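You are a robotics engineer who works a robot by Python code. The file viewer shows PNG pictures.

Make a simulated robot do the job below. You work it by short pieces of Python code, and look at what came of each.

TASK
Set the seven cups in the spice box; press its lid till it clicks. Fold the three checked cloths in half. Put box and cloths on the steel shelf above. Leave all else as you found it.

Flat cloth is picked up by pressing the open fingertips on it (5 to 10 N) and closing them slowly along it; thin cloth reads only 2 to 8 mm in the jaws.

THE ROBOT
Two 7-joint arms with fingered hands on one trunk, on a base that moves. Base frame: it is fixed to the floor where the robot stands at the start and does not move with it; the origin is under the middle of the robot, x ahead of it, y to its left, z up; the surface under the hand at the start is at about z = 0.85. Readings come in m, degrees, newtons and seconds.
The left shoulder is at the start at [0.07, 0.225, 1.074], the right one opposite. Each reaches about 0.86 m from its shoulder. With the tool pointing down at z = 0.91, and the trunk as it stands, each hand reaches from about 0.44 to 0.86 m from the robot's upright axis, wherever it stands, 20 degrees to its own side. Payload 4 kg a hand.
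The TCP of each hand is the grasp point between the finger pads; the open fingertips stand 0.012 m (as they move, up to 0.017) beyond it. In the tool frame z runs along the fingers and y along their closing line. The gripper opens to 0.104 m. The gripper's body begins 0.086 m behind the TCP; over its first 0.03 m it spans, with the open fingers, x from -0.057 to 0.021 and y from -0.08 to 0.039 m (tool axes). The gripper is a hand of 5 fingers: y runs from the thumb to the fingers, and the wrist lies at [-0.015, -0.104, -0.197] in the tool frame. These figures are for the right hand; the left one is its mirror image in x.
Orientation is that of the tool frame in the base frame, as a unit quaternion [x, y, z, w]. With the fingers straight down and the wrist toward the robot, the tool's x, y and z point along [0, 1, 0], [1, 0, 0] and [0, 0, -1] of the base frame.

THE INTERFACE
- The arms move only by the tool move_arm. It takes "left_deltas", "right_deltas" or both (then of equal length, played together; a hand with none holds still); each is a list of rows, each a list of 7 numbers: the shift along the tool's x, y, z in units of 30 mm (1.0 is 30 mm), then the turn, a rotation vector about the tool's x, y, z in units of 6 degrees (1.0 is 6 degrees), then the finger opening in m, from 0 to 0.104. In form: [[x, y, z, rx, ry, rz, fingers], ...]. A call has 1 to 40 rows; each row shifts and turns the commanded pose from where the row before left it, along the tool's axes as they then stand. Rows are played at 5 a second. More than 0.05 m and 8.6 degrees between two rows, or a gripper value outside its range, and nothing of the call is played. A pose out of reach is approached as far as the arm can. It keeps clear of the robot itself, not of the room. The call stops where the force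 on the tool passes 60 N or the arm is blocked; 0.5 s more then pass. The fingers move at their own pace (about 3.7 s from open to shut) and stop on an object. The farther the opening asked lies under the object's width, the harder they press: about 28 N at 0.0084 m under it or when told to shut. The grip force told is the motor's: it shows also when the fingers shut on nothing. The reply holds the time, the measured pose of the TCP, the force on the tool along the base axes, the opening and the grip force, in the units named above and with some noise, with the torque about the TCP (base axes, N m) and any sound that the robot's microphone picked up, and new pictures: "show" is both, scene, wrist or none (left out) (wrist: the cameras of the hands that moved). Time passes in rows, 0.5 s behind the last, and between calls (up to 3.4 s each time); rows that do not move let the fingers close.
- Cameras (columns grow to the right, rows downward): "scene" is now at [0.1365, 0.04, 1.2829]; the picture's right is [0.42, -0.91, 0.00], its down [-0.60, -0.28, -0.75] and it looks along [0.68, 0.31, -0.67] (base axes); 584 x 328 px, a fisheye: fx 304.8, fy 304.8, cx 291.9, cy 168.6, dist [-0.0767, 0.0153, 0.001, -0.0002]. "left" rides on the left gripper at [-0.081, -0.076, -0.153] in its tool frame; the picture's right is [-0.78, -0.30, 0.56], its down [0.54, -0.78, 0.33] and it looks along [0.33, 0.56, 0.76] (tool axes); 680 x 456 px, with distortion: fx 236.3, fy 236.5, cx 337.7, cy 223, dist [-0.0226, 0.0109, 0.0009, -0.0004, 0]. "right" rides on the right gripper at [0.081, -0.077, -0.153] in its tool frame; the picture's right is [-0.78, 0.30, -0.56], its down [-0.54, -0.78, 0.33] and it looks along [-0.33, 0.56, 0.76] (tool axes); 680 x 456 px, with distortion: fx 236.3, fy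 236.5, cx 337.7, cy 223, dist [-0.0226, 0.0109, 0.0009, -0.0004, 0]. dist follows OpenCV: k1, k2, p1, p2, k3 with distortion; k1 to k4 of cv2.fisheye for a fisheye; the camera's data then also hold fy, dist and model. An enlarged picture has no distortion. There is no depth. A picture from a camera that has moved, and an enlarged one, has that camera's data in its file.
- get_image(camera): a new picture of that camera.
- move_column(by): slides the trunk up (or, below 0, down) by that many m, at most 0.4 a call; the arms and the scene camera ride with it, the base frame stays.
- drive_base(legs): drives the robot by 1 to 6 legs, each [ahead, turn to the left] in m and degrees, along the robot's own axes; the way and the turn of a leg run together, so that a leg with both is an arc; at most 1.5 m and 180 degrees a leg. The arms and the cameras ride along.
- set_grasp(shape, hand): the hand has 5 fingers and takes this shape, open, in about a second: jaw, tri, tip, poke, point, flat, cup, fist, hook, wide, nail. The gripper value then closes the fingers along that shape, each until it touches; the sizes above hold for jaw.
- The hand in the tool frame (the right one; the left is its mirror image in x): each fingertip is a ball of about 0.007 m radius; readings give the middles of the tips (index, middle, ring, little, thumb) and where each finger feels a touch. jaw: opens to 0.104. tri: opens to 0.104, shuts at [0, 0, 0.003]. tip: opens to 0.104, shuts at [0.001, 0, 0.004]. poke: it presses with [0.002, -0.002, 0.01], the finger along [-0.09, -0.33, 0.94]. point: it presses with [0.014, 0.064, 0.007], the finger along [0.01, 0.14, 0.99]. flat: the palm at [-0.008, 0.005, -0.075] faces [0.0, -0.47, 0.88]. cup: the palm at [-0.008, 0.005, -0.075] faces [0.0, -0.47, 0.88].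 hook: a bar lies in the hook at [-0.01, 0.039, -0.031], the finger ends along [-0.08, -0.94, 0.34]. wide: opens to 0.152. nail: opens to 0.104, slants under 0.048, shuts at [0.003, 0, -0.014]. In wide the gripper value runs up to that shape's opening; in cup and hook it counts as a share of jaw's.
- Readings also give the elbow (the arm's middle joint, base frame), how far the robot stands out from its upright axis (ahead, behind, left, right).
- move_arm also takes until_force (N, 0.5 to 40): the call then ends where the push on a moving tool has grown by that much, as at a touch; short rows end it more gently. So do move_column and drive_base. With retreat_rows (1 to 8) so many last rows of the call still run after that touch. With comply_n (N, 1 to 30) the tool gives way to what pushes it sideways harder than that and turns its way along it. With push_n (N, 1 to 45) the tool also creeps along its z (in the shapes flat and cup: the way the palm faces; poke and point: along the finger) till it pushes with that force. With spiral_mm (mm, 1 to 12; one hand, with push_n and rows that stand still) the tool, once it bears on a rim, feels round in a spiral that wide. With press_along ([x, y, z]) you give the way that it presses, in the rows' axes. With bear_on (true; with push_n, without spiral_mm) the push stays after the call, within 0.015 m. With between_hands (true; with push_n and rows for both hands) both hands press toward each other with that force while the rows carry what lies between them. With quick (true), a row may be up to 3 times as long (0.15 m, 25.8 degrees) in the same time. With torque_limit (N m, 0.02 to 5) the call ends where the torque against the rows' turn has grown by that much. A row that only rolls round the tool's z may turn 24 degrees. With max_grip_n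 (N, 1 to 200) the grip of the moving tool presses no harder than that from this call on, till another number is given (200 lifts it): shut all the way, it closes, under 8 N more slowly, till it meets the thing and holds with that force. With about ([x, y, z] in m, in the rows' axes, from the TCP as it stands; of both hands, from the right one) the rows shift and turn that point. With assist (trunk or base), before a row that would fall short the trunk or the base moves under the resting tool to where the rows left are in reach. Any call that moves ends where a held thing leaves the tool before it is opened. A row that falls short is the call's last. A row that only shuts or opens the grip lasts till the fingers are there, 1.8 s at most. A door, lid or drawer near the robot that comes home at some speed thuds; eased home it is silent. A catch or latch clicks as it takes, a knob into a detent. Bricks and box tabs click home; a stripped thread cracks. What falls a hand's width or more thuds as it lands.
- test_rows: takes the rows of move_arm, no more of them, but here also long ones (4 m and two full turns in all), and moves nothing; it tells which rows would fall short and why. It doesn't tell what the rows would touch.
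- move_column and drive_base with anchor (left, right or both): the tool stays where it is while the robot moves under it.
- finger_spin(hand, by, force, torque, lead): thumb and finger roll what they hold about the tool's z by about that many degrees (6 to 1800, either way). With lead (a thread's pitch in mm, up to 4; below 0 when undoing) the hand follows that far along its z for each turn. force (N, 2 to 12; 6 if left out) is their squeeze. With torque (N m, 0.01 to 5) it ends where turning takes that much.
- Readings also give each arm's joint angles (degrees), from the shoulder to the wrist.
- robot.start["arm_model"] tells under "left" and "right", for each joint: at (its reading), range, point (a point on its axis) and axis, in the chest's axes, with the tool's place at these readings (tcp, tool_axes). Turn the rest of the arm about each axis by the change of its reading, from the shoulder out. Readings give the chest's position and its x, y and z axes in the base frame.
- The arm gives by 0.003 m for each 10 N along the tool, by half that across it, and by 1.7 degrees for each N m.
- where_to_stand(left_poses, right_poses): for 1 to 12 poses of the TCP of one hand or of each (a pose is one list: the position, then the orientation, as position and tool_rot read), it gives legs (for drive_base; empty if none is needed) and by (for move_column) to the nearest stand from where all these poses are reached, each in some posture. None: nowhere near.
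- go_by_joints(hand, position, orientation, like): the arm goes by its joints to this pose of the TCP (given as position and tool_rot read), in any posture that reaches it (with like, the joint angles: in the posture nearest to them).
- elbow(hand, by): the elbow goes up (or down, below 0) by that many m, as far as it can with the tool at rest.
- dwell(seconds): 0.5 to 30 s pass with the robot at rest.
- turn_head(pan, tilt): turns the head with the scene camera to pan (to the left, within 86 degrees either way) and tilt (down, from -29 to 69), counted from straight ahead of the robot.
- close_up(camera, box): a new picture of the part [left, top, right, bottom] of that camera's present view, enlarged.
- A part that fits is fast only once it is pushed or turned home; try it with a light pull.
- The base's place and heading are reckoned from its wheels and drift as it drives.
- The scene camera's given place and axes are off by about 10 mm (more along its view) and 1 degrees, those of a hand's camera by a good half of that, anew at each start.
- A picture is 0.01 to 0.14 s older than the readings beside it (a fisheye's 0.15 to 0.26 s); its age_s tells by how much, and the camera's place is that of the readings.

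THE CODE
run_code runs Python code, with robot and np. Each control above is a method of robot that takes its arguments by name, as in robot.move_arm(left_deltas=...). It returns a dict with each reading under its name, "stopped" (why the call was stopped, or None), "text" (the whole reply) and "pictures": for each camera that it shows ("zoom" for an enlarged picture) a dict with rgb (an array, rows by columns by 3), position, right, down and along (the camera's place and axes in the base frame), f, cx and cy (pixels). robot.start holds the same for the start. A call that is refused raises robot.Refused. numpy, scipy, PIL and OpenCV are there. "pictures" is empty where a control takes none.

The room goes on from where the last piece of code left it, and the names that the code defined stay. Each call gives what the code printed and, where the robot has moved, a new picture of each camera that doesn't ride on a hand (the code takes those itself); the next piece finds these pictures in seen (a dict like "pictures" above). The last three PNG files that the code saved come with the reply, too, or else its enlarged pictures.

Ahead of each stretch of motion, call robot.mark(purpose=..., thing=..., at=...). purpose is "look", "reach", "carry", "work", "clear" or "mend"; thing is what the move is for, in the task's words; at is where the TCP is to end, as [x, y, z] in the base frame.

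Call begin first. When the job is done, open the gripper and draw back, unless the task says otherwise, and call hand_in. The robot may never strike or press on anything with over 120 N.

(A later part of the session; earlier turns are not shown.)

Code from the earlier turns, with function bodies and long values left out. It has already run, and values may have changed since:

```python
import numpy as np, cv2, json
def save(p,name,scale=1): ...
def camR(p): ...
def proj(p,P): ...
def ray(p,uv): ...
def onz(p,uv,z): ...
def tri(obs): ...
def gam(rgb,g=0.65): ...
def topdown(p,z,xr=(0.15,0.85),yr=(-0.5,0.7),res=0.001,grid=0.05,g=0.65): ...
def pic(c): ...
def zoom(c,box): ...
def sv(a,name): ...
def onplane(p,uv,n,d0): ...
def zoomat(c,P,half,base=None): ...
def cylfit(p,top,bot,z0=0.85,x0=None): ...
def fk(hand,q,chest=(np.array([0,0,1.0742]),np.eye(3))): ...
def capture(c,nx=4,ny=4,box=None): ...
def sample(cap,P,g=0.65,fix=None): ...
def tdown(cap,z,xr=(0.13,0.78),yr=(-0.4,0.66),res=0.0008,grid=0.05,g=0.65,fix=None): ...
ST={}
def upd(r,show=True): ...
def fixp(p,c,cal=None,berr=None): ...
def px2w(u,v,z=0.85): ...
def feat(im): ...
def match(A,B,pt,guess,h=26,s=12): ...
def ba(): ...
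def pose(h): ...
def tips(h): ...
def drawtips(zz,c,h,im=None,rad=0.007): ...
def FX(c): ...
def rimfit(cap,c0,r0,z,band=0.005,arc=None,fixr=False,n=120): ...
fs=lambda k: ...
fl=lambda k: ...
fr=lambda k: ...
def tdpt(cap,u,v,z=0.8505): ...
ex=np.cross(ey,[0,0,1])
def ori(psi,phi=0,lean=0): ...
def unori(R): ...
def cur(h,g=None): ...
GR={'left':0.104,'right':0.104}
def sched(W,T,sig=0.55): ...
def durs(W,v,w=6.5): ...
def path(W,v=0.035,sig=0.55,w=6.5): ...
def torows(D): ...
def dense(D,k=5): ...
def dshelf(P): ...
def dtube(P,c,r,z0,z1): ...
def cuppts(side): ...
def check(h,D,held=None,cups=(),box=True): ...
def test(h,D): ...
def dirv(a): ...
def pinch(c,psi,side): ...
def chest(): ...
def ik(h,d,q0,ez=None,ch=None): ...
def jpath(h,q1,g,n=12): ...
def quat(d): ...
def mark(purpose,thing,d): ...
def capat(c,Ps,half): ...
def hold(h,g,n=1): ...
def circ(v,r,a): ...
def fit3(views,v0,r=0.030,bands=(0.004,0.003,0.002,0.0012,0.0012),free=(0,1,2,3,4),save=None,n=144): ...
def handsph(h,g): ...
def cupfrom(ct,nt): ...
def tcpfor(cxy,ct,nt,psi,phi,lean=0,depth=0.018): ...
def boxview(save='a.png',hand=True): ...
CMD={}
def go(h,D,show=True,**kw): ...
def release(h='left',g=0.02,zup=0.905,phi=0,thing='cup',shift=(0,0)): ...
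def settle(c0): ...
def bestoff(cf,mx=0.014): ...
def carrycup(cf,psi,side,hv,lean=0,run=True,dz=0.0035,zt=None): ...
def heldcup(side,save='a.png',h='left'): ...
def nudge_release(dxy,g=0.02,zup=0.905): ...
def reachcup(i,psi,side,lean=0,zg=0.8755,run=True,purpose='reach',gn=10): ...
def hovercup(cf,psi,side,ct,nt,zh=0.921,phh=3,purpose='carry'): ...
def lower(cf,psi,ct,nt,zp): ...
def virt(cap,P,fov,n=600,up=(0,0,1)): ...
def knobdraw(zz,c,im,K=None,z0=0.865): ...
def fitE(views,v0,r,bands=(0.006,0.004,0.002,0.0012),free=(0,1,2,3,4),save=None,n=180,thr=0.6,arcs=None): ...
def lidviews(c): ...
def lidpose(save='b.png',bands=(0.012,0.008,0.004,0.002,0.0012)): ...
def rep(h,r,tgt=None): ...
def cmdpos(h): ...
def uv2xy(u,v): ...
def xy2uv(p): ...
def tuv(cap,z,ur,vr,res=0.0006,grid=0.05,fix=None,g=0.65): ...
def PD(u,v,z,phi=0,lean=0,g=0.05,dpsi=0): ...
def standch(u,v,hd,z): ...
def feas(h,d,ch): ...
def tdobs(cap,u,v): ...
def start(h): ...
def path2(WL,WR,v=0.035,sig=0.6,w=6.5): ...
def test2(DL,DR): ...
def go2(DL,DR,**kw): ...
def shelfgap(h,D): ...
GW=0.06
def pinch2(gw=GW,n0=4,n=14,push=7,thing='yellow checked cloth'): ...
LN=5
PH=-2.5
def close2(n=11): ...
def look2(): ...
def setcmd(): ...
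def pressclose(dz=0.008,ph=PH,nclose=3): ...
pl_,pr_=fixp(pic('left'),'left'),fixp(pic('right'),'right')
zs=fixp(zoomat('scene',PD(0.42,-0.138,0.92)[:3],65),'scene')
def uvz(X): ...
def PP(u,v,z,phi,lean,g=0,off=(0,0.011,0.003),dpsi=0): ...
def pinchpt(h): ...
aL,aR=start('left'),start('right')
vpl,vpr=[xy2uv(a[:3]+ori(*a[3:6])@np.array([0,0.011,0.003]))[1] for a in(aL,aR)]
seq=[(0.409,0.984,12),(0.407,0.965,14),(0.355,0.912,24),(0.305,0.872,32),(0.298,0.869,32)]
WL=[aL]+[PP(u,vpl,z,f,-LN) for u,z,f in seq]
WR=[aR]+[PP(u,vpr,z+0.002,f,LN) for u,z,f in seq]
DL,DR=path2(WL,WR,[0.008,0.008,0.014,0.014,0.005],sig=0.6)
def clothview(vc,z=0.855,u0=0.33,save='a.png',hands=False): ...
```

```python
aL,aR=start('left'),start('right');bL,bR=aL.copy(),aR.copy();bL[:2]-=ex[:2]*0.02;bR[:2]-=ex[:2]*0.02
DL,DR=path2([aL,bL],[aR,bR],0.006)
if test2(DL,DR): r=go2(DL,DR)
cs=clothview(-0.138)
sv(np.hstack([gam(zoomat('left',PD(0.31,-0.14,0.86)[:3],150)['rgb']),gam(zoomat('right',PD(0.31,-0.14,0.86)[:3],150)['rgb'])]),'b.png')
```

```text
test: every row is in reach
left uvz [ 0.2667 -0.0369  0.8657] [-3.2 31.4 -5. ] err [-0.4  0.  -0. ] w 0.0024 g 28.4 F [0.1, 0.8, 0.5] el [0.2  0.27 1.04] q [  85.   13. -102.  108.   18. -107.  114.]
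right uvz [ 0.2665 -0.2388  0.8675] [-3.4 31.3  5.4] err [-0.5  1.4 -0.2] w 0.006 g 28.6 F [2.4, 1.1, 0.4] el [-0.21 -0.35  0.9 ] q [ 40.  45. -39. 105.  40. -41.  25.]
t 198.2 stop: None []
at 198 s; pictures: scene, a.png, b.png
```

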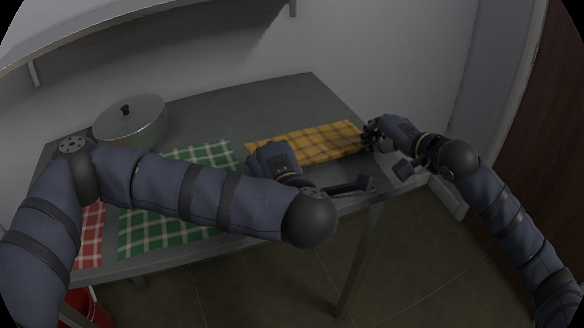

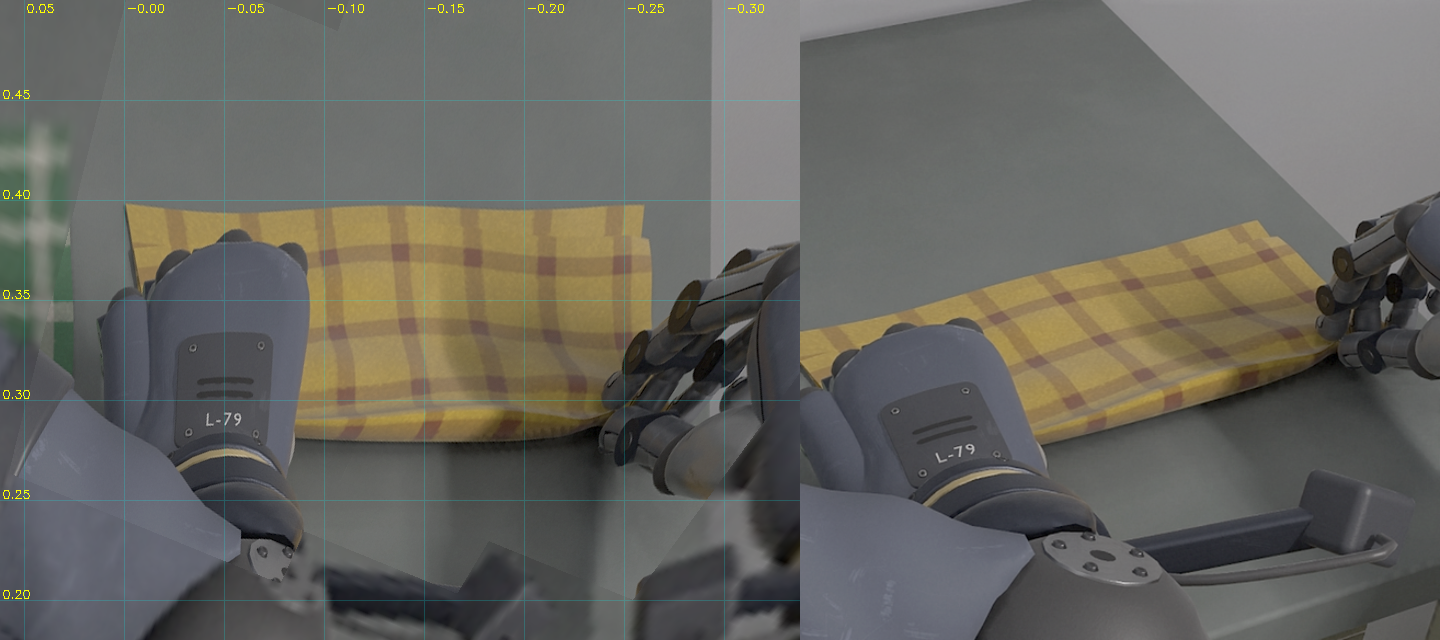

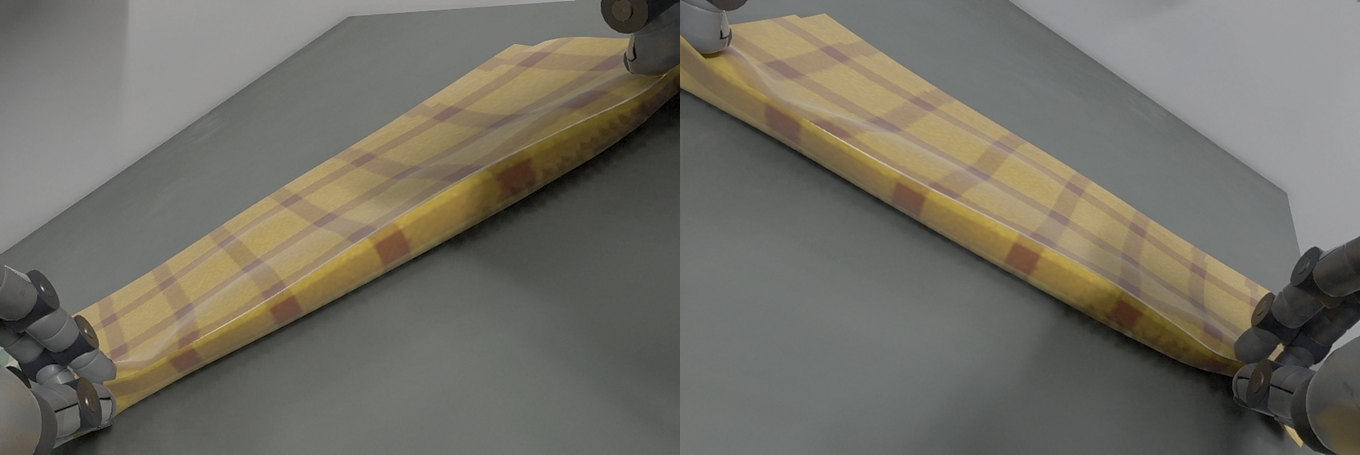

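```python
def release2(thing,back=0.03,up=0.07,g=0.035,phi=15,gend=GW):
    D=[]
    for h in('left','right'):
        a=start(h);b=a.copy();b[6]=g;b[2]+=0.005;b[:2]-=ex[:2]*0.002
        c=b.copy();c[:2]-=ex[:2]*back*0.8;c[2]+=0.012;e=c.copy();e[:2]-=ex[:2]*back*0.2;e[2]+=up;e[4]=phi;e[6]=gend
        m=a.copy();m[6]=g;m[2]+=0.002
        D.append(np.vstack([a,m,(m+b)/2,b,b,sched([b,c,e],[2.5,3.5],0.6)[1:]]))
    if test2(*D):
        mark('clear',thing,D[0][-1]);return go2(*D)
r=release2('yellow checked cloth',back=0.025,up=0.08,phi=10)
cs=clothview(-0.138)
sv(np.hstack([gam(pic('left')['rgb']),gam(pic('right')['rgb'])]),'b.png')
```

```text
test: every row is in reach
left uvz [ 0.2397 -0.0371  0.9634] [-2.9  9.3 -4.7] err [-0.4 -0.2  0.7] w 0.0586 g 0.1 F [-1.1, 0.3, 0.4] el [0.2  0.29 1.12] q [  99.   16.  -88.  106.   54. -104.  107.]
right uvz [ 0.2405 -0.2396  0.964 ] [-2.8  9.1  5.1] err [ 0.4  0.5 -0.7] w 0.0586 g 0.1 F [0.7, 0.5, 0.7] el [-0.15 -0.36  0.98] q [ 66.  43. -43. 100.  62. -77.  23.]
t 201.3 stop: None []
at 201 s; pictures: scene, a.png, b.png
```

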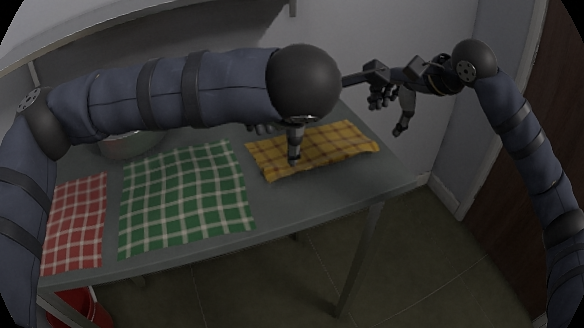

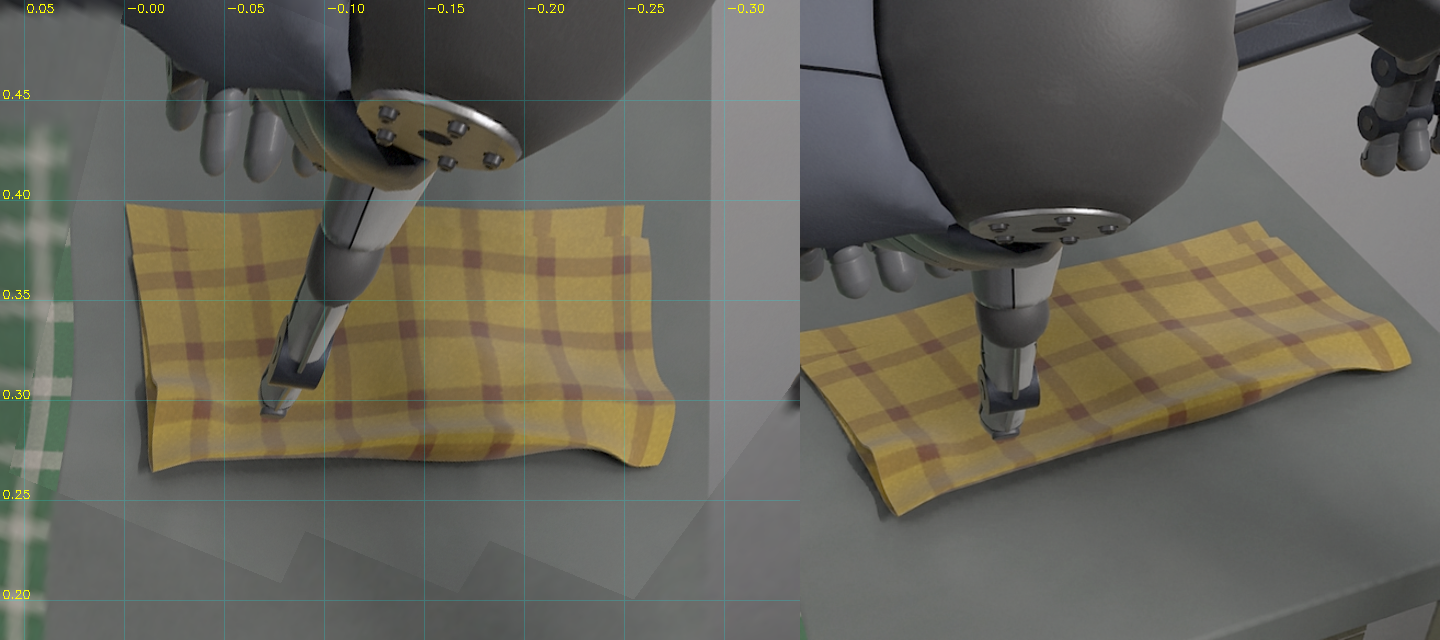

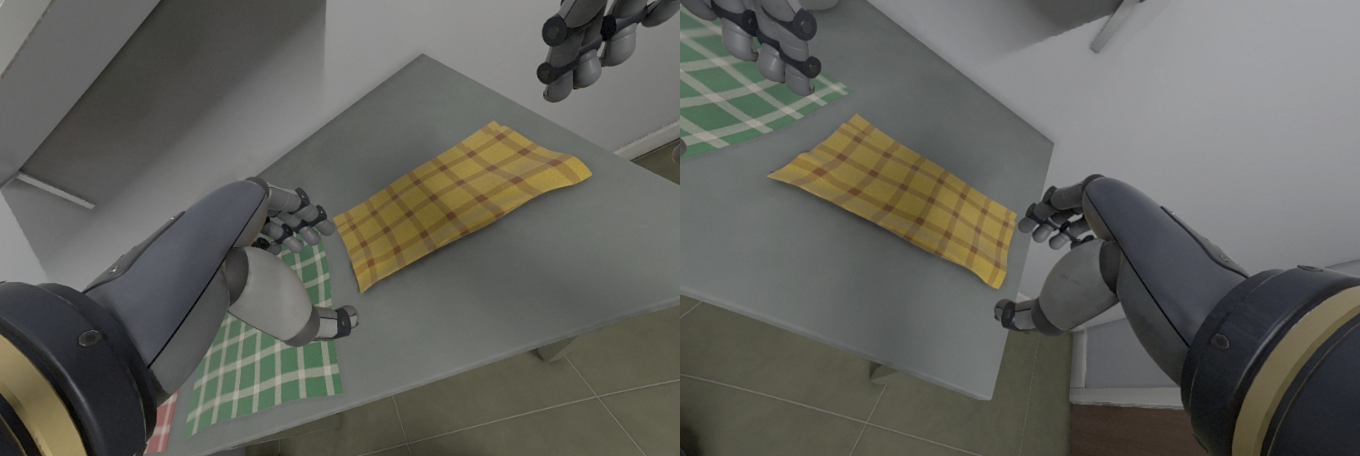

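```python
mark('reach','green checked cloth',PD(0.312,0.264,0.865))
r=upd(robot.drive_base(legs=[[0,22]]));CMD.clear();print(r['robot x, y, heading'],xy2uv(r['chest position']))
cs=capture('scene',3,2,(130,70,450,280));cl=capture('left',2,2,(230,0,680,456));cr=capture('right',2,2,(0,0,450,456))
sv(np.hstack([tuv(c,0.8515,(0.14,0.49),(-0.01,0.34),0.0007) for c in(cs,cl,cr)]),'a.png')
```

```text
t 203.0 stopped: None
  left [0.285, 0.1534, 0.9627] [0.579, 0.81, 0.043, 0.081] F [-1.4, 0.5, 0.1] w 0.0586 g 0.1 el [0.144, 0.449, 1.123]
  right [0.3525, -0.0375, 0.9643] [0.573, 0.814, 0.092, 0.011] F [0.8, 0.2, 0.6] w 0.0586 g 0.0 el [0.027, -0.28, 0.984]
[-0.2562, 0.1693, -2.3] [-0.26670665  0.1583806 ]
at 203 s; pictures: scene, a.png
```

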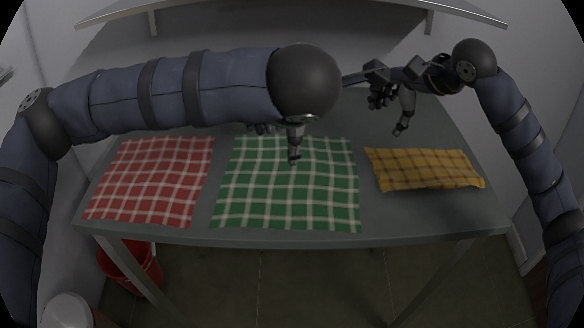

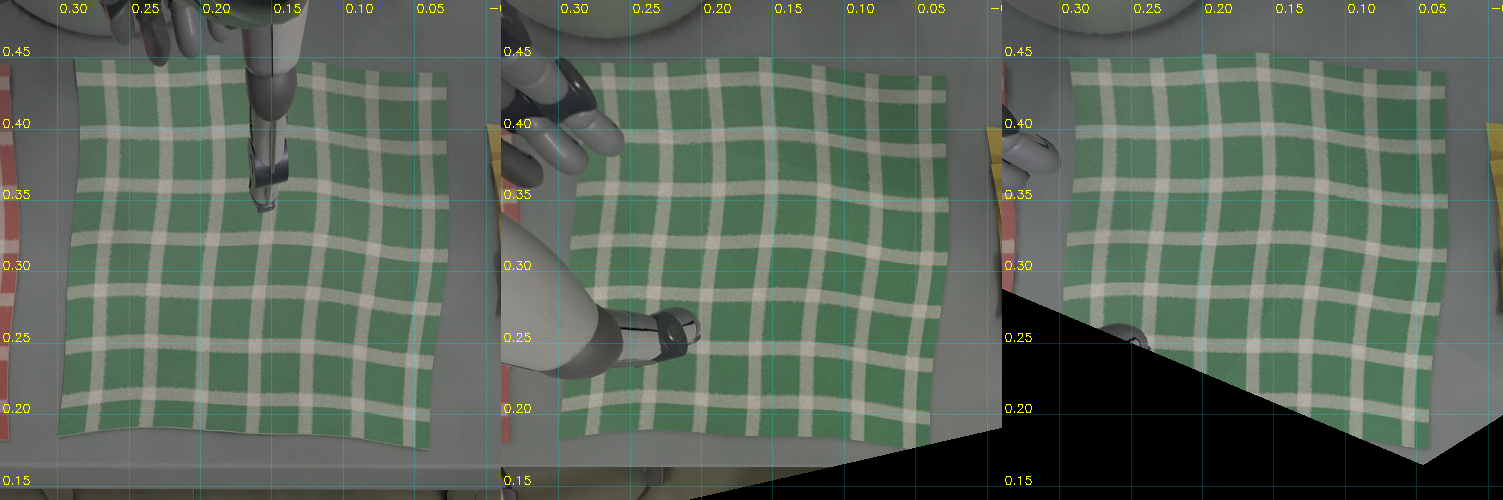

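```python
GW=0.054
def reachline(uL,vL,uR,vR,dpsi,thing,zL=0.868,zR=0.869):
    aL,aR=start('left'),start('right')
    WL=[aL,PD(uL,vL,0.895,0,-LN,GW,dpsi),PD(uL,vL,zL,PH,-LN,GW,dpsi)];WR=[aR,PD(uR,vR,0.895,0,LN,GW,dpsi),PD(uR,vR,zR,PH,LN,GW,dpsi)]
    DL,DR=path2(WL,WR,[0.03,0.011],sig=0.7);print(len(DL),shelfgap('left',DL),shelfgap('right',DR))
    if test2(DL,DR): mark('reach',thing,DL[-1]);return go2(DL,DR)
def pressclose2(thing,zL=0.8555,zR=0.8575,nclose=3):
    D=[]
    for h,z in(('left',zL),('right',zR)):
        a=start(h);b=a.copy();b[2]=z;c=b.copy();c[6]=0
        D.append(np.vstack([np.linspace(a,b,5),b]+[c]*nclose))
    mark('work',thing,np.r_[D[0][-1][:2],0.863])
    r=go2(*D,max_grip_n=200);print(r['left_fingertips'],r['right_fingertips']);return r
print(cur('left').round(3),cur('right').round(3),GR)
r=reachline(0.322,0.264,0.3145,0.060,-2.1,'green checked cloth')
if r and not r['stopped']: r=pressclose2('green checked cloth')
look2()
```

```text
[ 0.285  0.153  0.963 19.274  9.41  -4.736  0.06 ] [ 0.352 -0.038  0.964 19.298  9.35   5.091  0.06 ] {'left': 0.06, 'right': 0.06}
11 0.1602 0.0983
test: every row is in reach
left uvz [0.3226 0.2649 0.8683] [-5.1 -2.5 -5. ] err [0.6 0.8 0.3] w 0.0545 g 0.0 F [-1.2, -1.2, 1.4] el [0.07 0.57 1.07] q [ 89.  37. -89. 102.  60. -71.  69.]
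right uvz [0.3144 0.0603 0.8695] [-5.3 -2.3  4.9] err [-0.1  0.3  0.5] w 0.054 g 0.0 F [0.5, 1.3, 0.8] el [ 0.07 -0.21  0.94] q [ 62.  30. -54. 105.  40. -94.  59.]
t 205.2 stop: None []
left uvz [0.324  0.2648 0.8632] [-5.1 -1.2 -4.9] err [2.  0.7 7.7] w 0.0055 g 0.1 F [-2.4, 0.2, 1.8] el [0.07 0.57 1.06] q [ 88.  37. -90. 102.  57. -70.  70.]
right uvz [0.3159 0.0598 0.8658] [-4.8 -1.   4.8] err [ 1.4 -0.2  8.3] w 0.0108 g 0.1 F [-1.1, 1.1, 3.9] el [ 0.07 -0.22  0.94] q [ 61.  30. -55. 105.  39. -92.  59.]
t 210.0 stop: stopped in row 6 (left hand): the held thing left the tool; the commanded pose is now the measured one ['stopped in row 6 (left hand): the held thing left the tool; the commanded pose is now the measured one']
[[-0.0059, 0.01, 0.0047], [0.0112, 0.0319, 0.003], [0.0275, 0.0084, 0.0008], [0.0424, 0.0124, -0.0122], [-0.0001, -0.0009, 0.0024]] [[0.0059, 0.0169, 0.0042], [-0.0114, 0.033, 0.0038], [-0.0279, 0.0127, 0.0014], [-0.0426, 0.0149, -0.0113], [0.0004, -0.0002, 0.0023]]
at 211 s; pictures: scene, a.png, b.png
```

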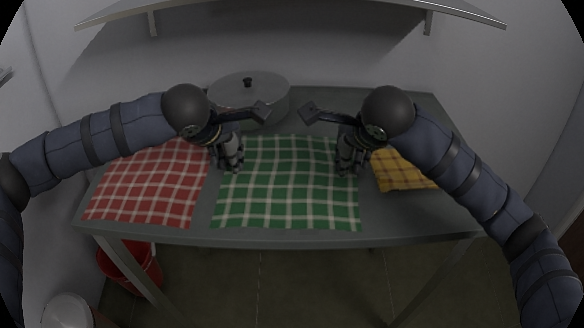

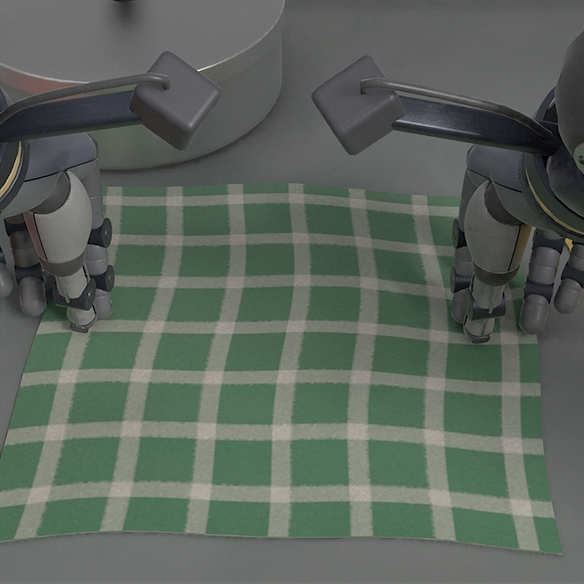

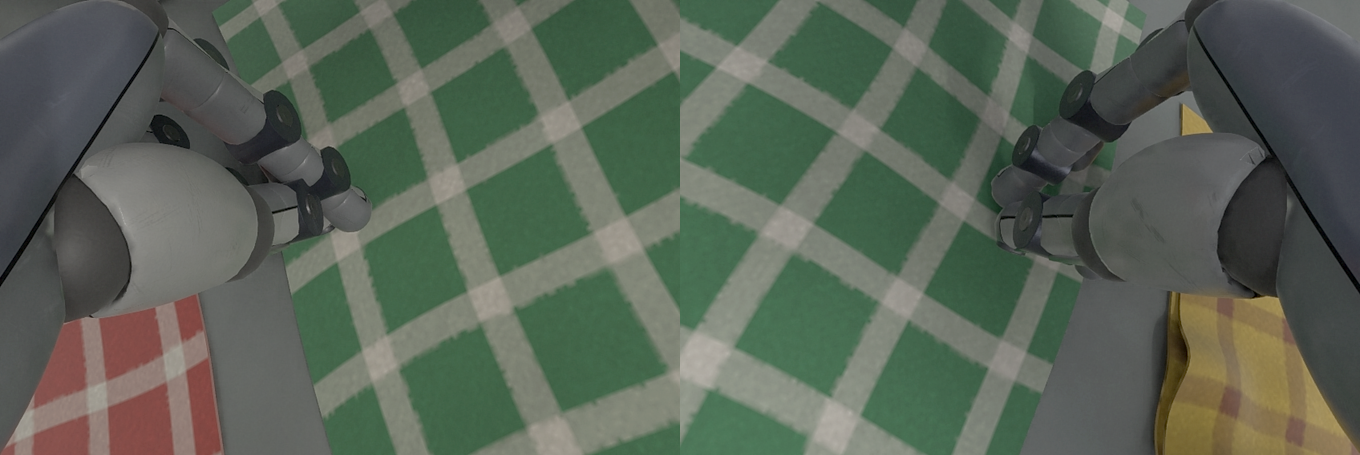

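```python
PH=-1.2
def reopen(uL,vL,uR,vR,dpsi,thing,g=None,ph=None):
    g=g or GW;ph=PH if ph is None else ph;setcmd();D=[]
    for h,u,v,ln,z in(('left',uL,vL,-LN,0.868),('right',uR,vR,LN,0.8705)):
        GR[h]=ST[h+'_grip_width'];a=start(h);b=a.copy();b[2]=z+0.003;c=PD(u,v,z+0.003,ph,ln,g,dpsi);e=c.copy();e[2]=z
        D.append(np.array([a,b,np.r_[b[:6],g],c,e]))
    mark('mend',thing,D[0][-1]);return go2(*D)
r=reopen(0.321,0.264,0.3135,0.060,-2.1,'green checked cloth')
r=pressclose2('green checked cloth',0.8555,0.858);look2()
```

```text
left uvz [0.3222 0.2635 0.8663] [-5.1 -1.5 -4.9] err [ 1.1 -0.5 -1.7] w 0.0528 g 0.1 F [-0.7, -0.1, -0.3] el [0.07 0.57 1.06] q [ 88.  37. -89. 103.  57. -71.  70.]
right uvz [0.3148 0.0596 0.8692] [-4.8 -1.3  4.8] err [ 1.2 -0.5 -1.3] w 0.0523 g 0.1 F [0.2, -0.2, 1.3] el [ 0.07 -0.22  0.94] q [ 61.  30. -54. 105.  40. -93.  59.]
t 212.9 stop: None []
left uvz [0.324  0.2635 0.8628] [-5.  -0.  -4.9] err [ 2.9 -0.6  7.3] w 0.0046 g 8.9 F [-2.2, -0.4, 2.6] el [0.07 0.57 1.06] q [ 87.  38. -89. 103.  55. -70.  71.]
right uvz [0.317  0.0587 0.8633] [-4.9 -0.3  4.8] err [ 3.4 -1.5  5.3] w 0.0142 g 27.9 F [0.6, 1.6, 1.6] el [ 0.07 -0.22  0.94] q [ 61.  30. -55. 105.  38. -92.  59.]
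t 217.3 stop: stopped in row 8 (left hand): the held thing left the tool; the commanded pose is now the measured one ['stopped in row 8 (left hand): the held thing left the tool; the commanded pose is now the measured one']
[[-0.0067, 0.0003, 0.0037], [0.0119, 0.031, 0.0035], [0.0273, 0.0001, 0.0008], [0.0423, 0.0021, -0.0121], [0.0033, -0.0039, 0.0035]] [[0.0081, 0.0129, 0.0031], [-0.0101, 0.0188, 0.0019], [-0.0277, 0.016, -0.0004], [-0.0428, 0.0183, -0.0123], [0.0, 0.009, -0.0049]]
at 218 s; pictures: scene, a.png, b.png
```

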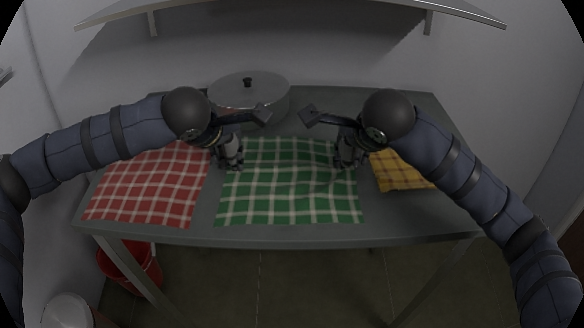

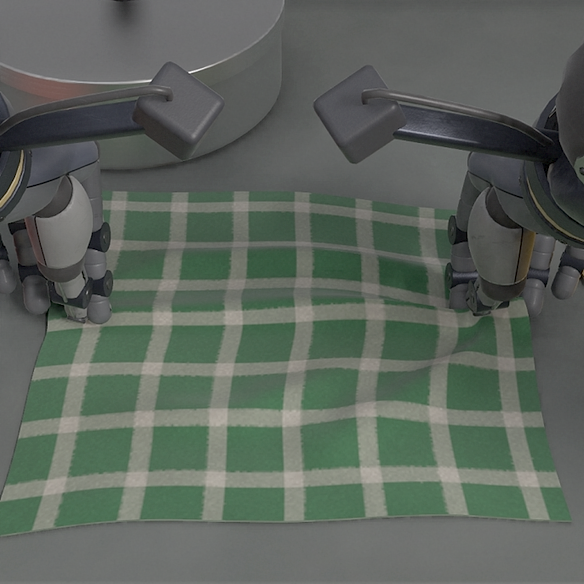

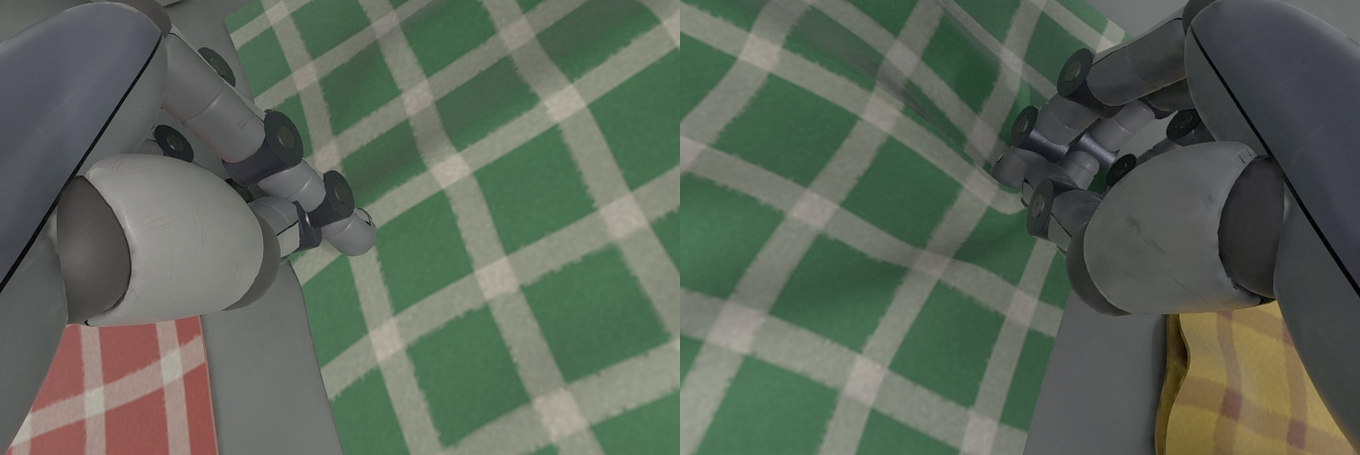

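```python
pl,pr=pose('left')[0],pose('right')[0]
sv(np.hstack([gam(zoomat('scene',pl,24)['rgb']),gam(zoomat('scene',pr,24)['rgb'])]),'a.png')
sv(np.hstack([gam(zoomat('right',pl+[0.01,0,0],60)['rgb']),gam(zoomat('right',pr+[0.01,0,0],70)['rgb'])]),'b.png')
cl=capture('left',2,2,(230,0,680,456));cr=capture('right',2,2,(0,0,450,456));cs=capat('scene',[PD(0.31,0.23,0.85)[:3],PD(0.31,0.1,0.85)[:3]],55)
sv(np.hstack([tuv(c,0.852,(0.14,0.49),(-0.01,0.34),0.0007) for c in(cs,cl,cr)]),'c.png')
print([uvz(t) for t in tips('left')],[uvz(t) for t in tips('right')])
```

```text
[array([0.324 , 0.2565, 0.8597]), array([0.3554, 0.2739, 0.8583]), array([0.325 , 0.2906, 0.8596]), array([0.3276, 0.3066, 0.8712]), array([0.3202, 0.2667, 0.859 ])] [array([0.3302, 0.0666, 0.8608]), array([0.3354, 0.0482, 0.8605]), array([0.3321, 0.0305, 0.8613]), array([0.3339, 0.0144, 0.8719]), array([0.326 , 0.058 , 0.8681])]
at 218 s; pictures: a.png, b.png, c.png
```

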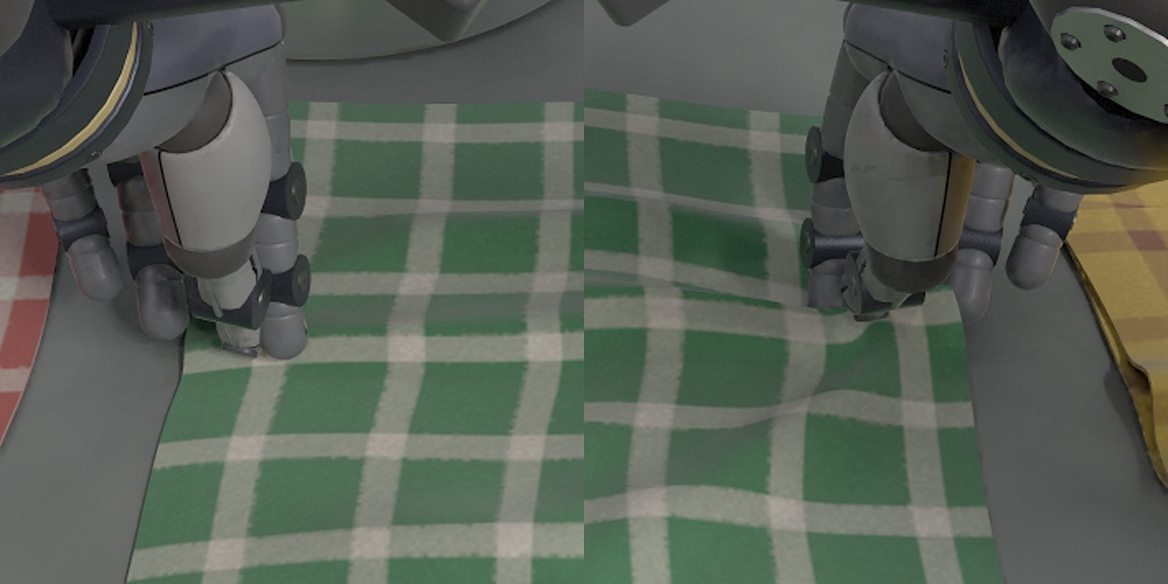

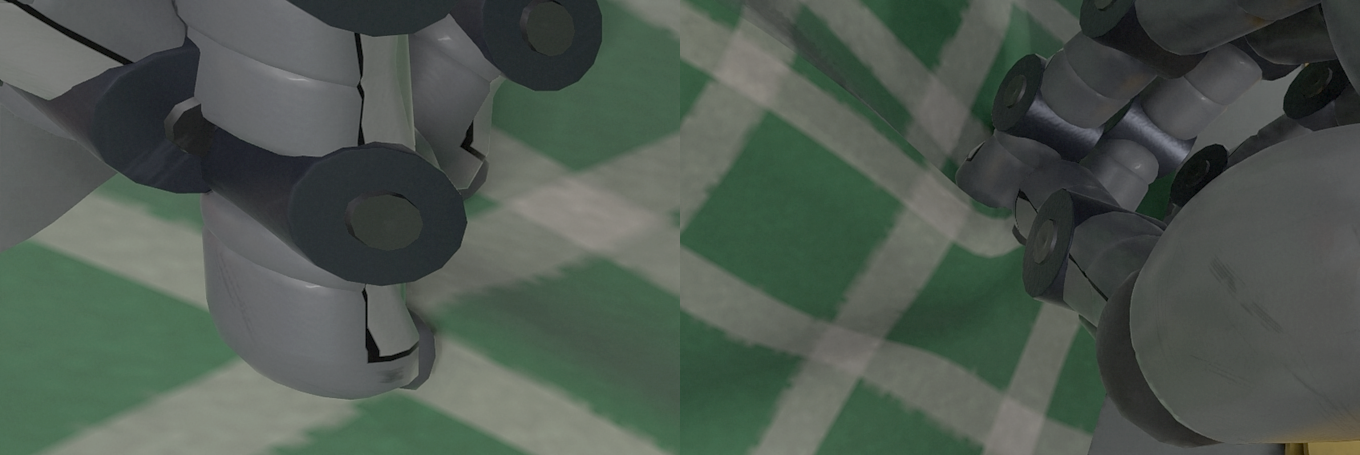

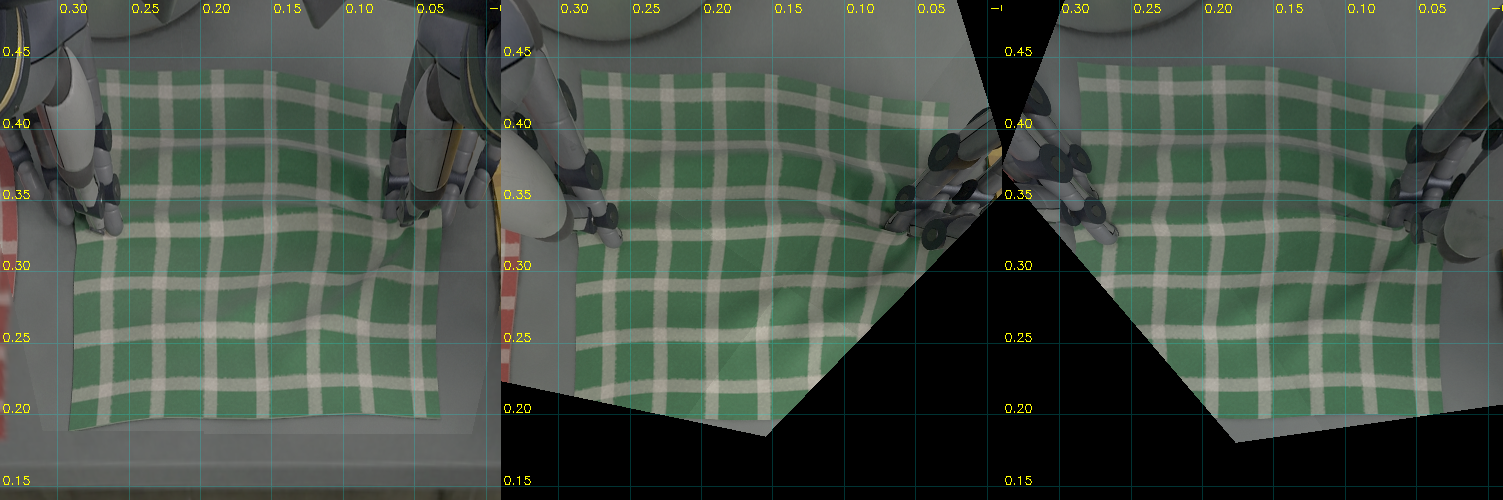

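```python
setcmd();GR['left']=0.005;GR['right']=0.0
aL,aR=start('left'),start('right')
bL=aL.copy();bL[2]=0.876;cL=PD(0.335,0.264,0.878,-0.7,-2,0.046,-2.1);eL=cL.copy();eL[2]=0.873
bR=aR.copy();bR[2]=0.889
DL=np.array([aL,(aL+bL)/2,bL,np.r_[(bL[:6]+cL[:6])/2,0.03],cL,cL,cL,cL,eL]);DR=np.vstack([np.linspace(aR,bR,7),bR,bR])
if test2(DL,DR):
    mark('mend','green checked cloth',eL);r=go2(DL,DR);print(r['right_fingertips'])
    pl,pr=pose('left')[0],pose('right')[0]
    sv(gam(zoomat('scene',(pl+pr)/2,75)['rgb']),'a.png')
    sv(np.hstack([gam(zoomat('left',pl,130)['rgb']),gam(zoomat('right',pr,130)['rgb'])]),'b.png')
    sv(gam(zoom('right',[40,40,240,190])['rgb']),'c.png')
```

```text
test: every row is in reach
left uvz [0.3365 0.2637 0.8704] [-5.2 -1.  -1.9] err [ 1.5 -0.4 -2.6] w 0.0456 g 0.0 F [-1.2, 0.8, 0.6] el [0.08 0.56 1.07] q [ 88.  35. -89.  99.  57. -73.  67.]
right uvz [0.3186 0.0594 0.8879] [-4.9 -0.5  4.8] err [ 1.6  0.6 -1.1] w 0.0074 g 28.1 F [1.0, 1.1, 0.5] el [ 0.07 -0.21  0.95] q [ 63.  30. -53. 105.  40. -95.  59.]
t 219.8 stop: None []
[[0.0025, 0.0052, 0.0026], [-0.011, 0.02, 0.0038], [-0.0279, 0.0103, -0.0001], [-0.043, 0.0135, -0.0119], [-0.0056, 0.0119, -0.0063]]
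at 220 s; pictures: scene, a.png, b.png, c.png
```

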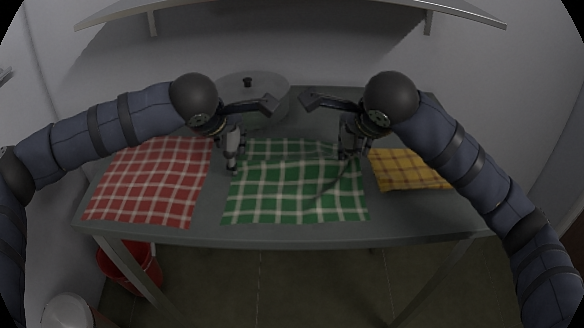

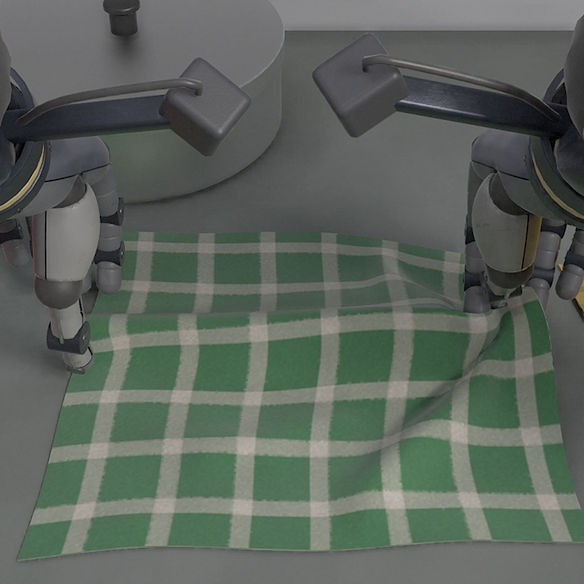

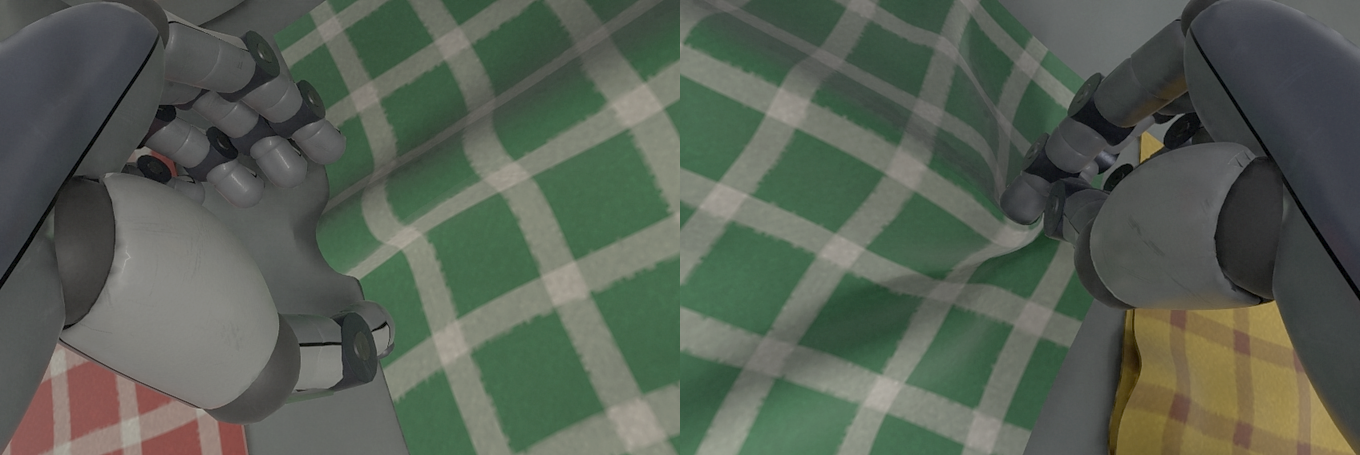

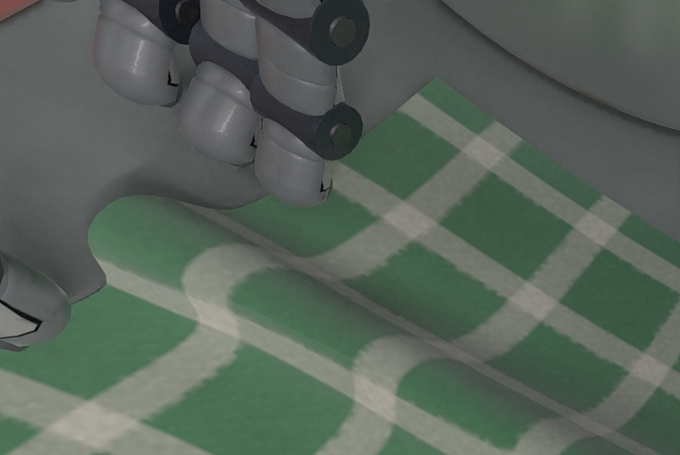

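```python
cl=capture('left',2,2,(230,0,680,456));cr=capture('right',2,2,(0,0,450,456));cs=capat('scene',[PD(0.31,0.23,0.85)[:3],PD(0.31,0.1,0.85)[:3]],55)
sv(np.hstack([tuv(c,0.852,(0.14,0.49),(-0.03,0.32),0.0007) for c in(cs,cl,cr)]),'a.png')
sv(np.hstack([tuv(c,0.868,(0.26,0.42),(0.16,0.32),0.0004,grid=0.02) for c in(cs,cl,cr)]),'b.png')
pr=pose('right')[0]
sv(np.hstack([gam(zoomat('scene',pr,26)['rgb'])[60:515],gam(zoomat('left',pr+[0.01,0,0],70)['rgb'])]),'c.png')
```

```text
at 220 s; pictures: a.png, b.png, c.png
```

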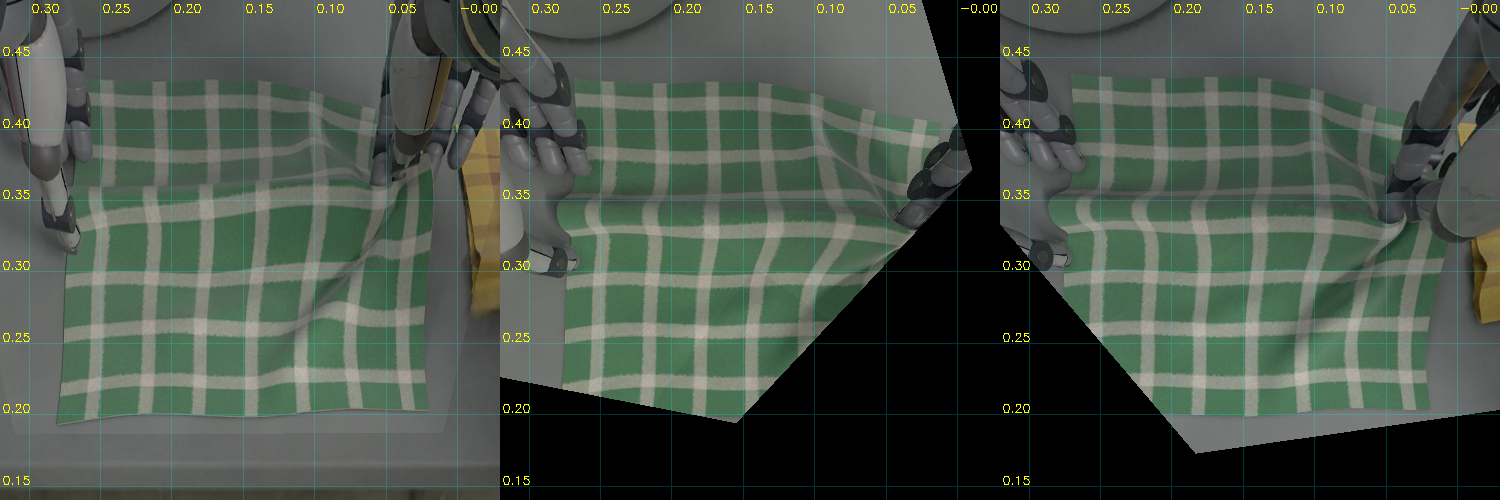

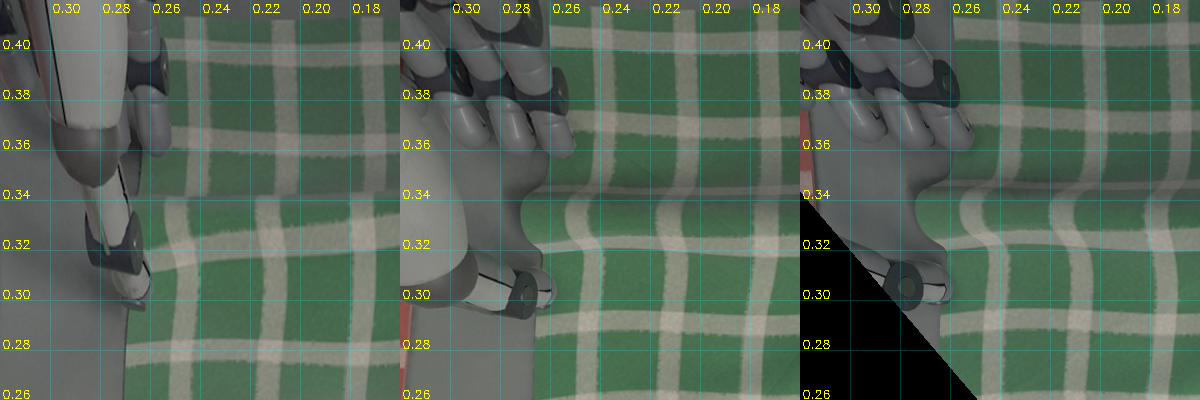

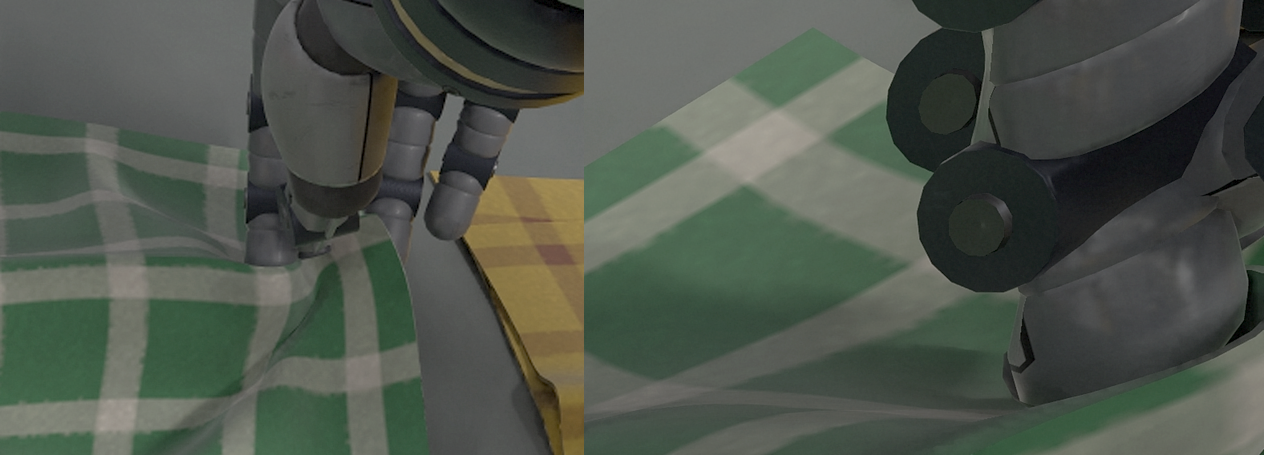

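```python
CMD['left']=cur('left');aL=start('left');vl=0.239;dp=-1.0
W=[aL,PD(0.329,vl,0.871,4,-3,0.06,dp),PD(0.329,vl,0.861,4,-3,0.06,dp),PD(0.345,vl,0.861,4,-3,0.06,dp),PD(0.345,vl,0.869,3,-3,0.06,dp)]
D=sched(W,[3,2.5,3,1.5],0.35);test('left',D)
mark('mend','green checked cloth',D[-1]);r=go('left',D)
def arch(vr,z=0.872,ur=(0.26,0.42)):
    P=PD(np.mean(ur),np.mean(vr),z)[:3]
    sv(np.hstack([tuv(capat(c,[P],hf),z,ur,vr,0.0004,grid=0.02) for c,hf in(('scene',35),('left',170),('right',170))]),'b.png')
arch((0.14,0.30));sv(gam(zoom('right',[50,30,270,200])['rgb']),'c.png')
sv(gam(zoomat('scene',PD(0.33,0.15,0.87)[:3],75)['rgb']),'a.png')
```

```text
test: every row is in reach
left fingertips at the last pose, as now bent (base frame): [[0.386, 0.213, 0.867], [0.387, 0.23, 0.866], [0.388, 0.247, 0.868], [0.392, 0.261, 0.881], [0.326, 0.223, 0.865]]
left t 222.5 stop: None at [0.3562 0.2209 0.8694] [-3.9  3.1 -3.1] err [-0.6 -0.   0.4] w 0.0588 g 0.1 F [-1.4, -0.2, -1.1] el [0.119, 0.539, 1.065]
at 223 s; pictures: scene, b.png, c.png, a.png
```

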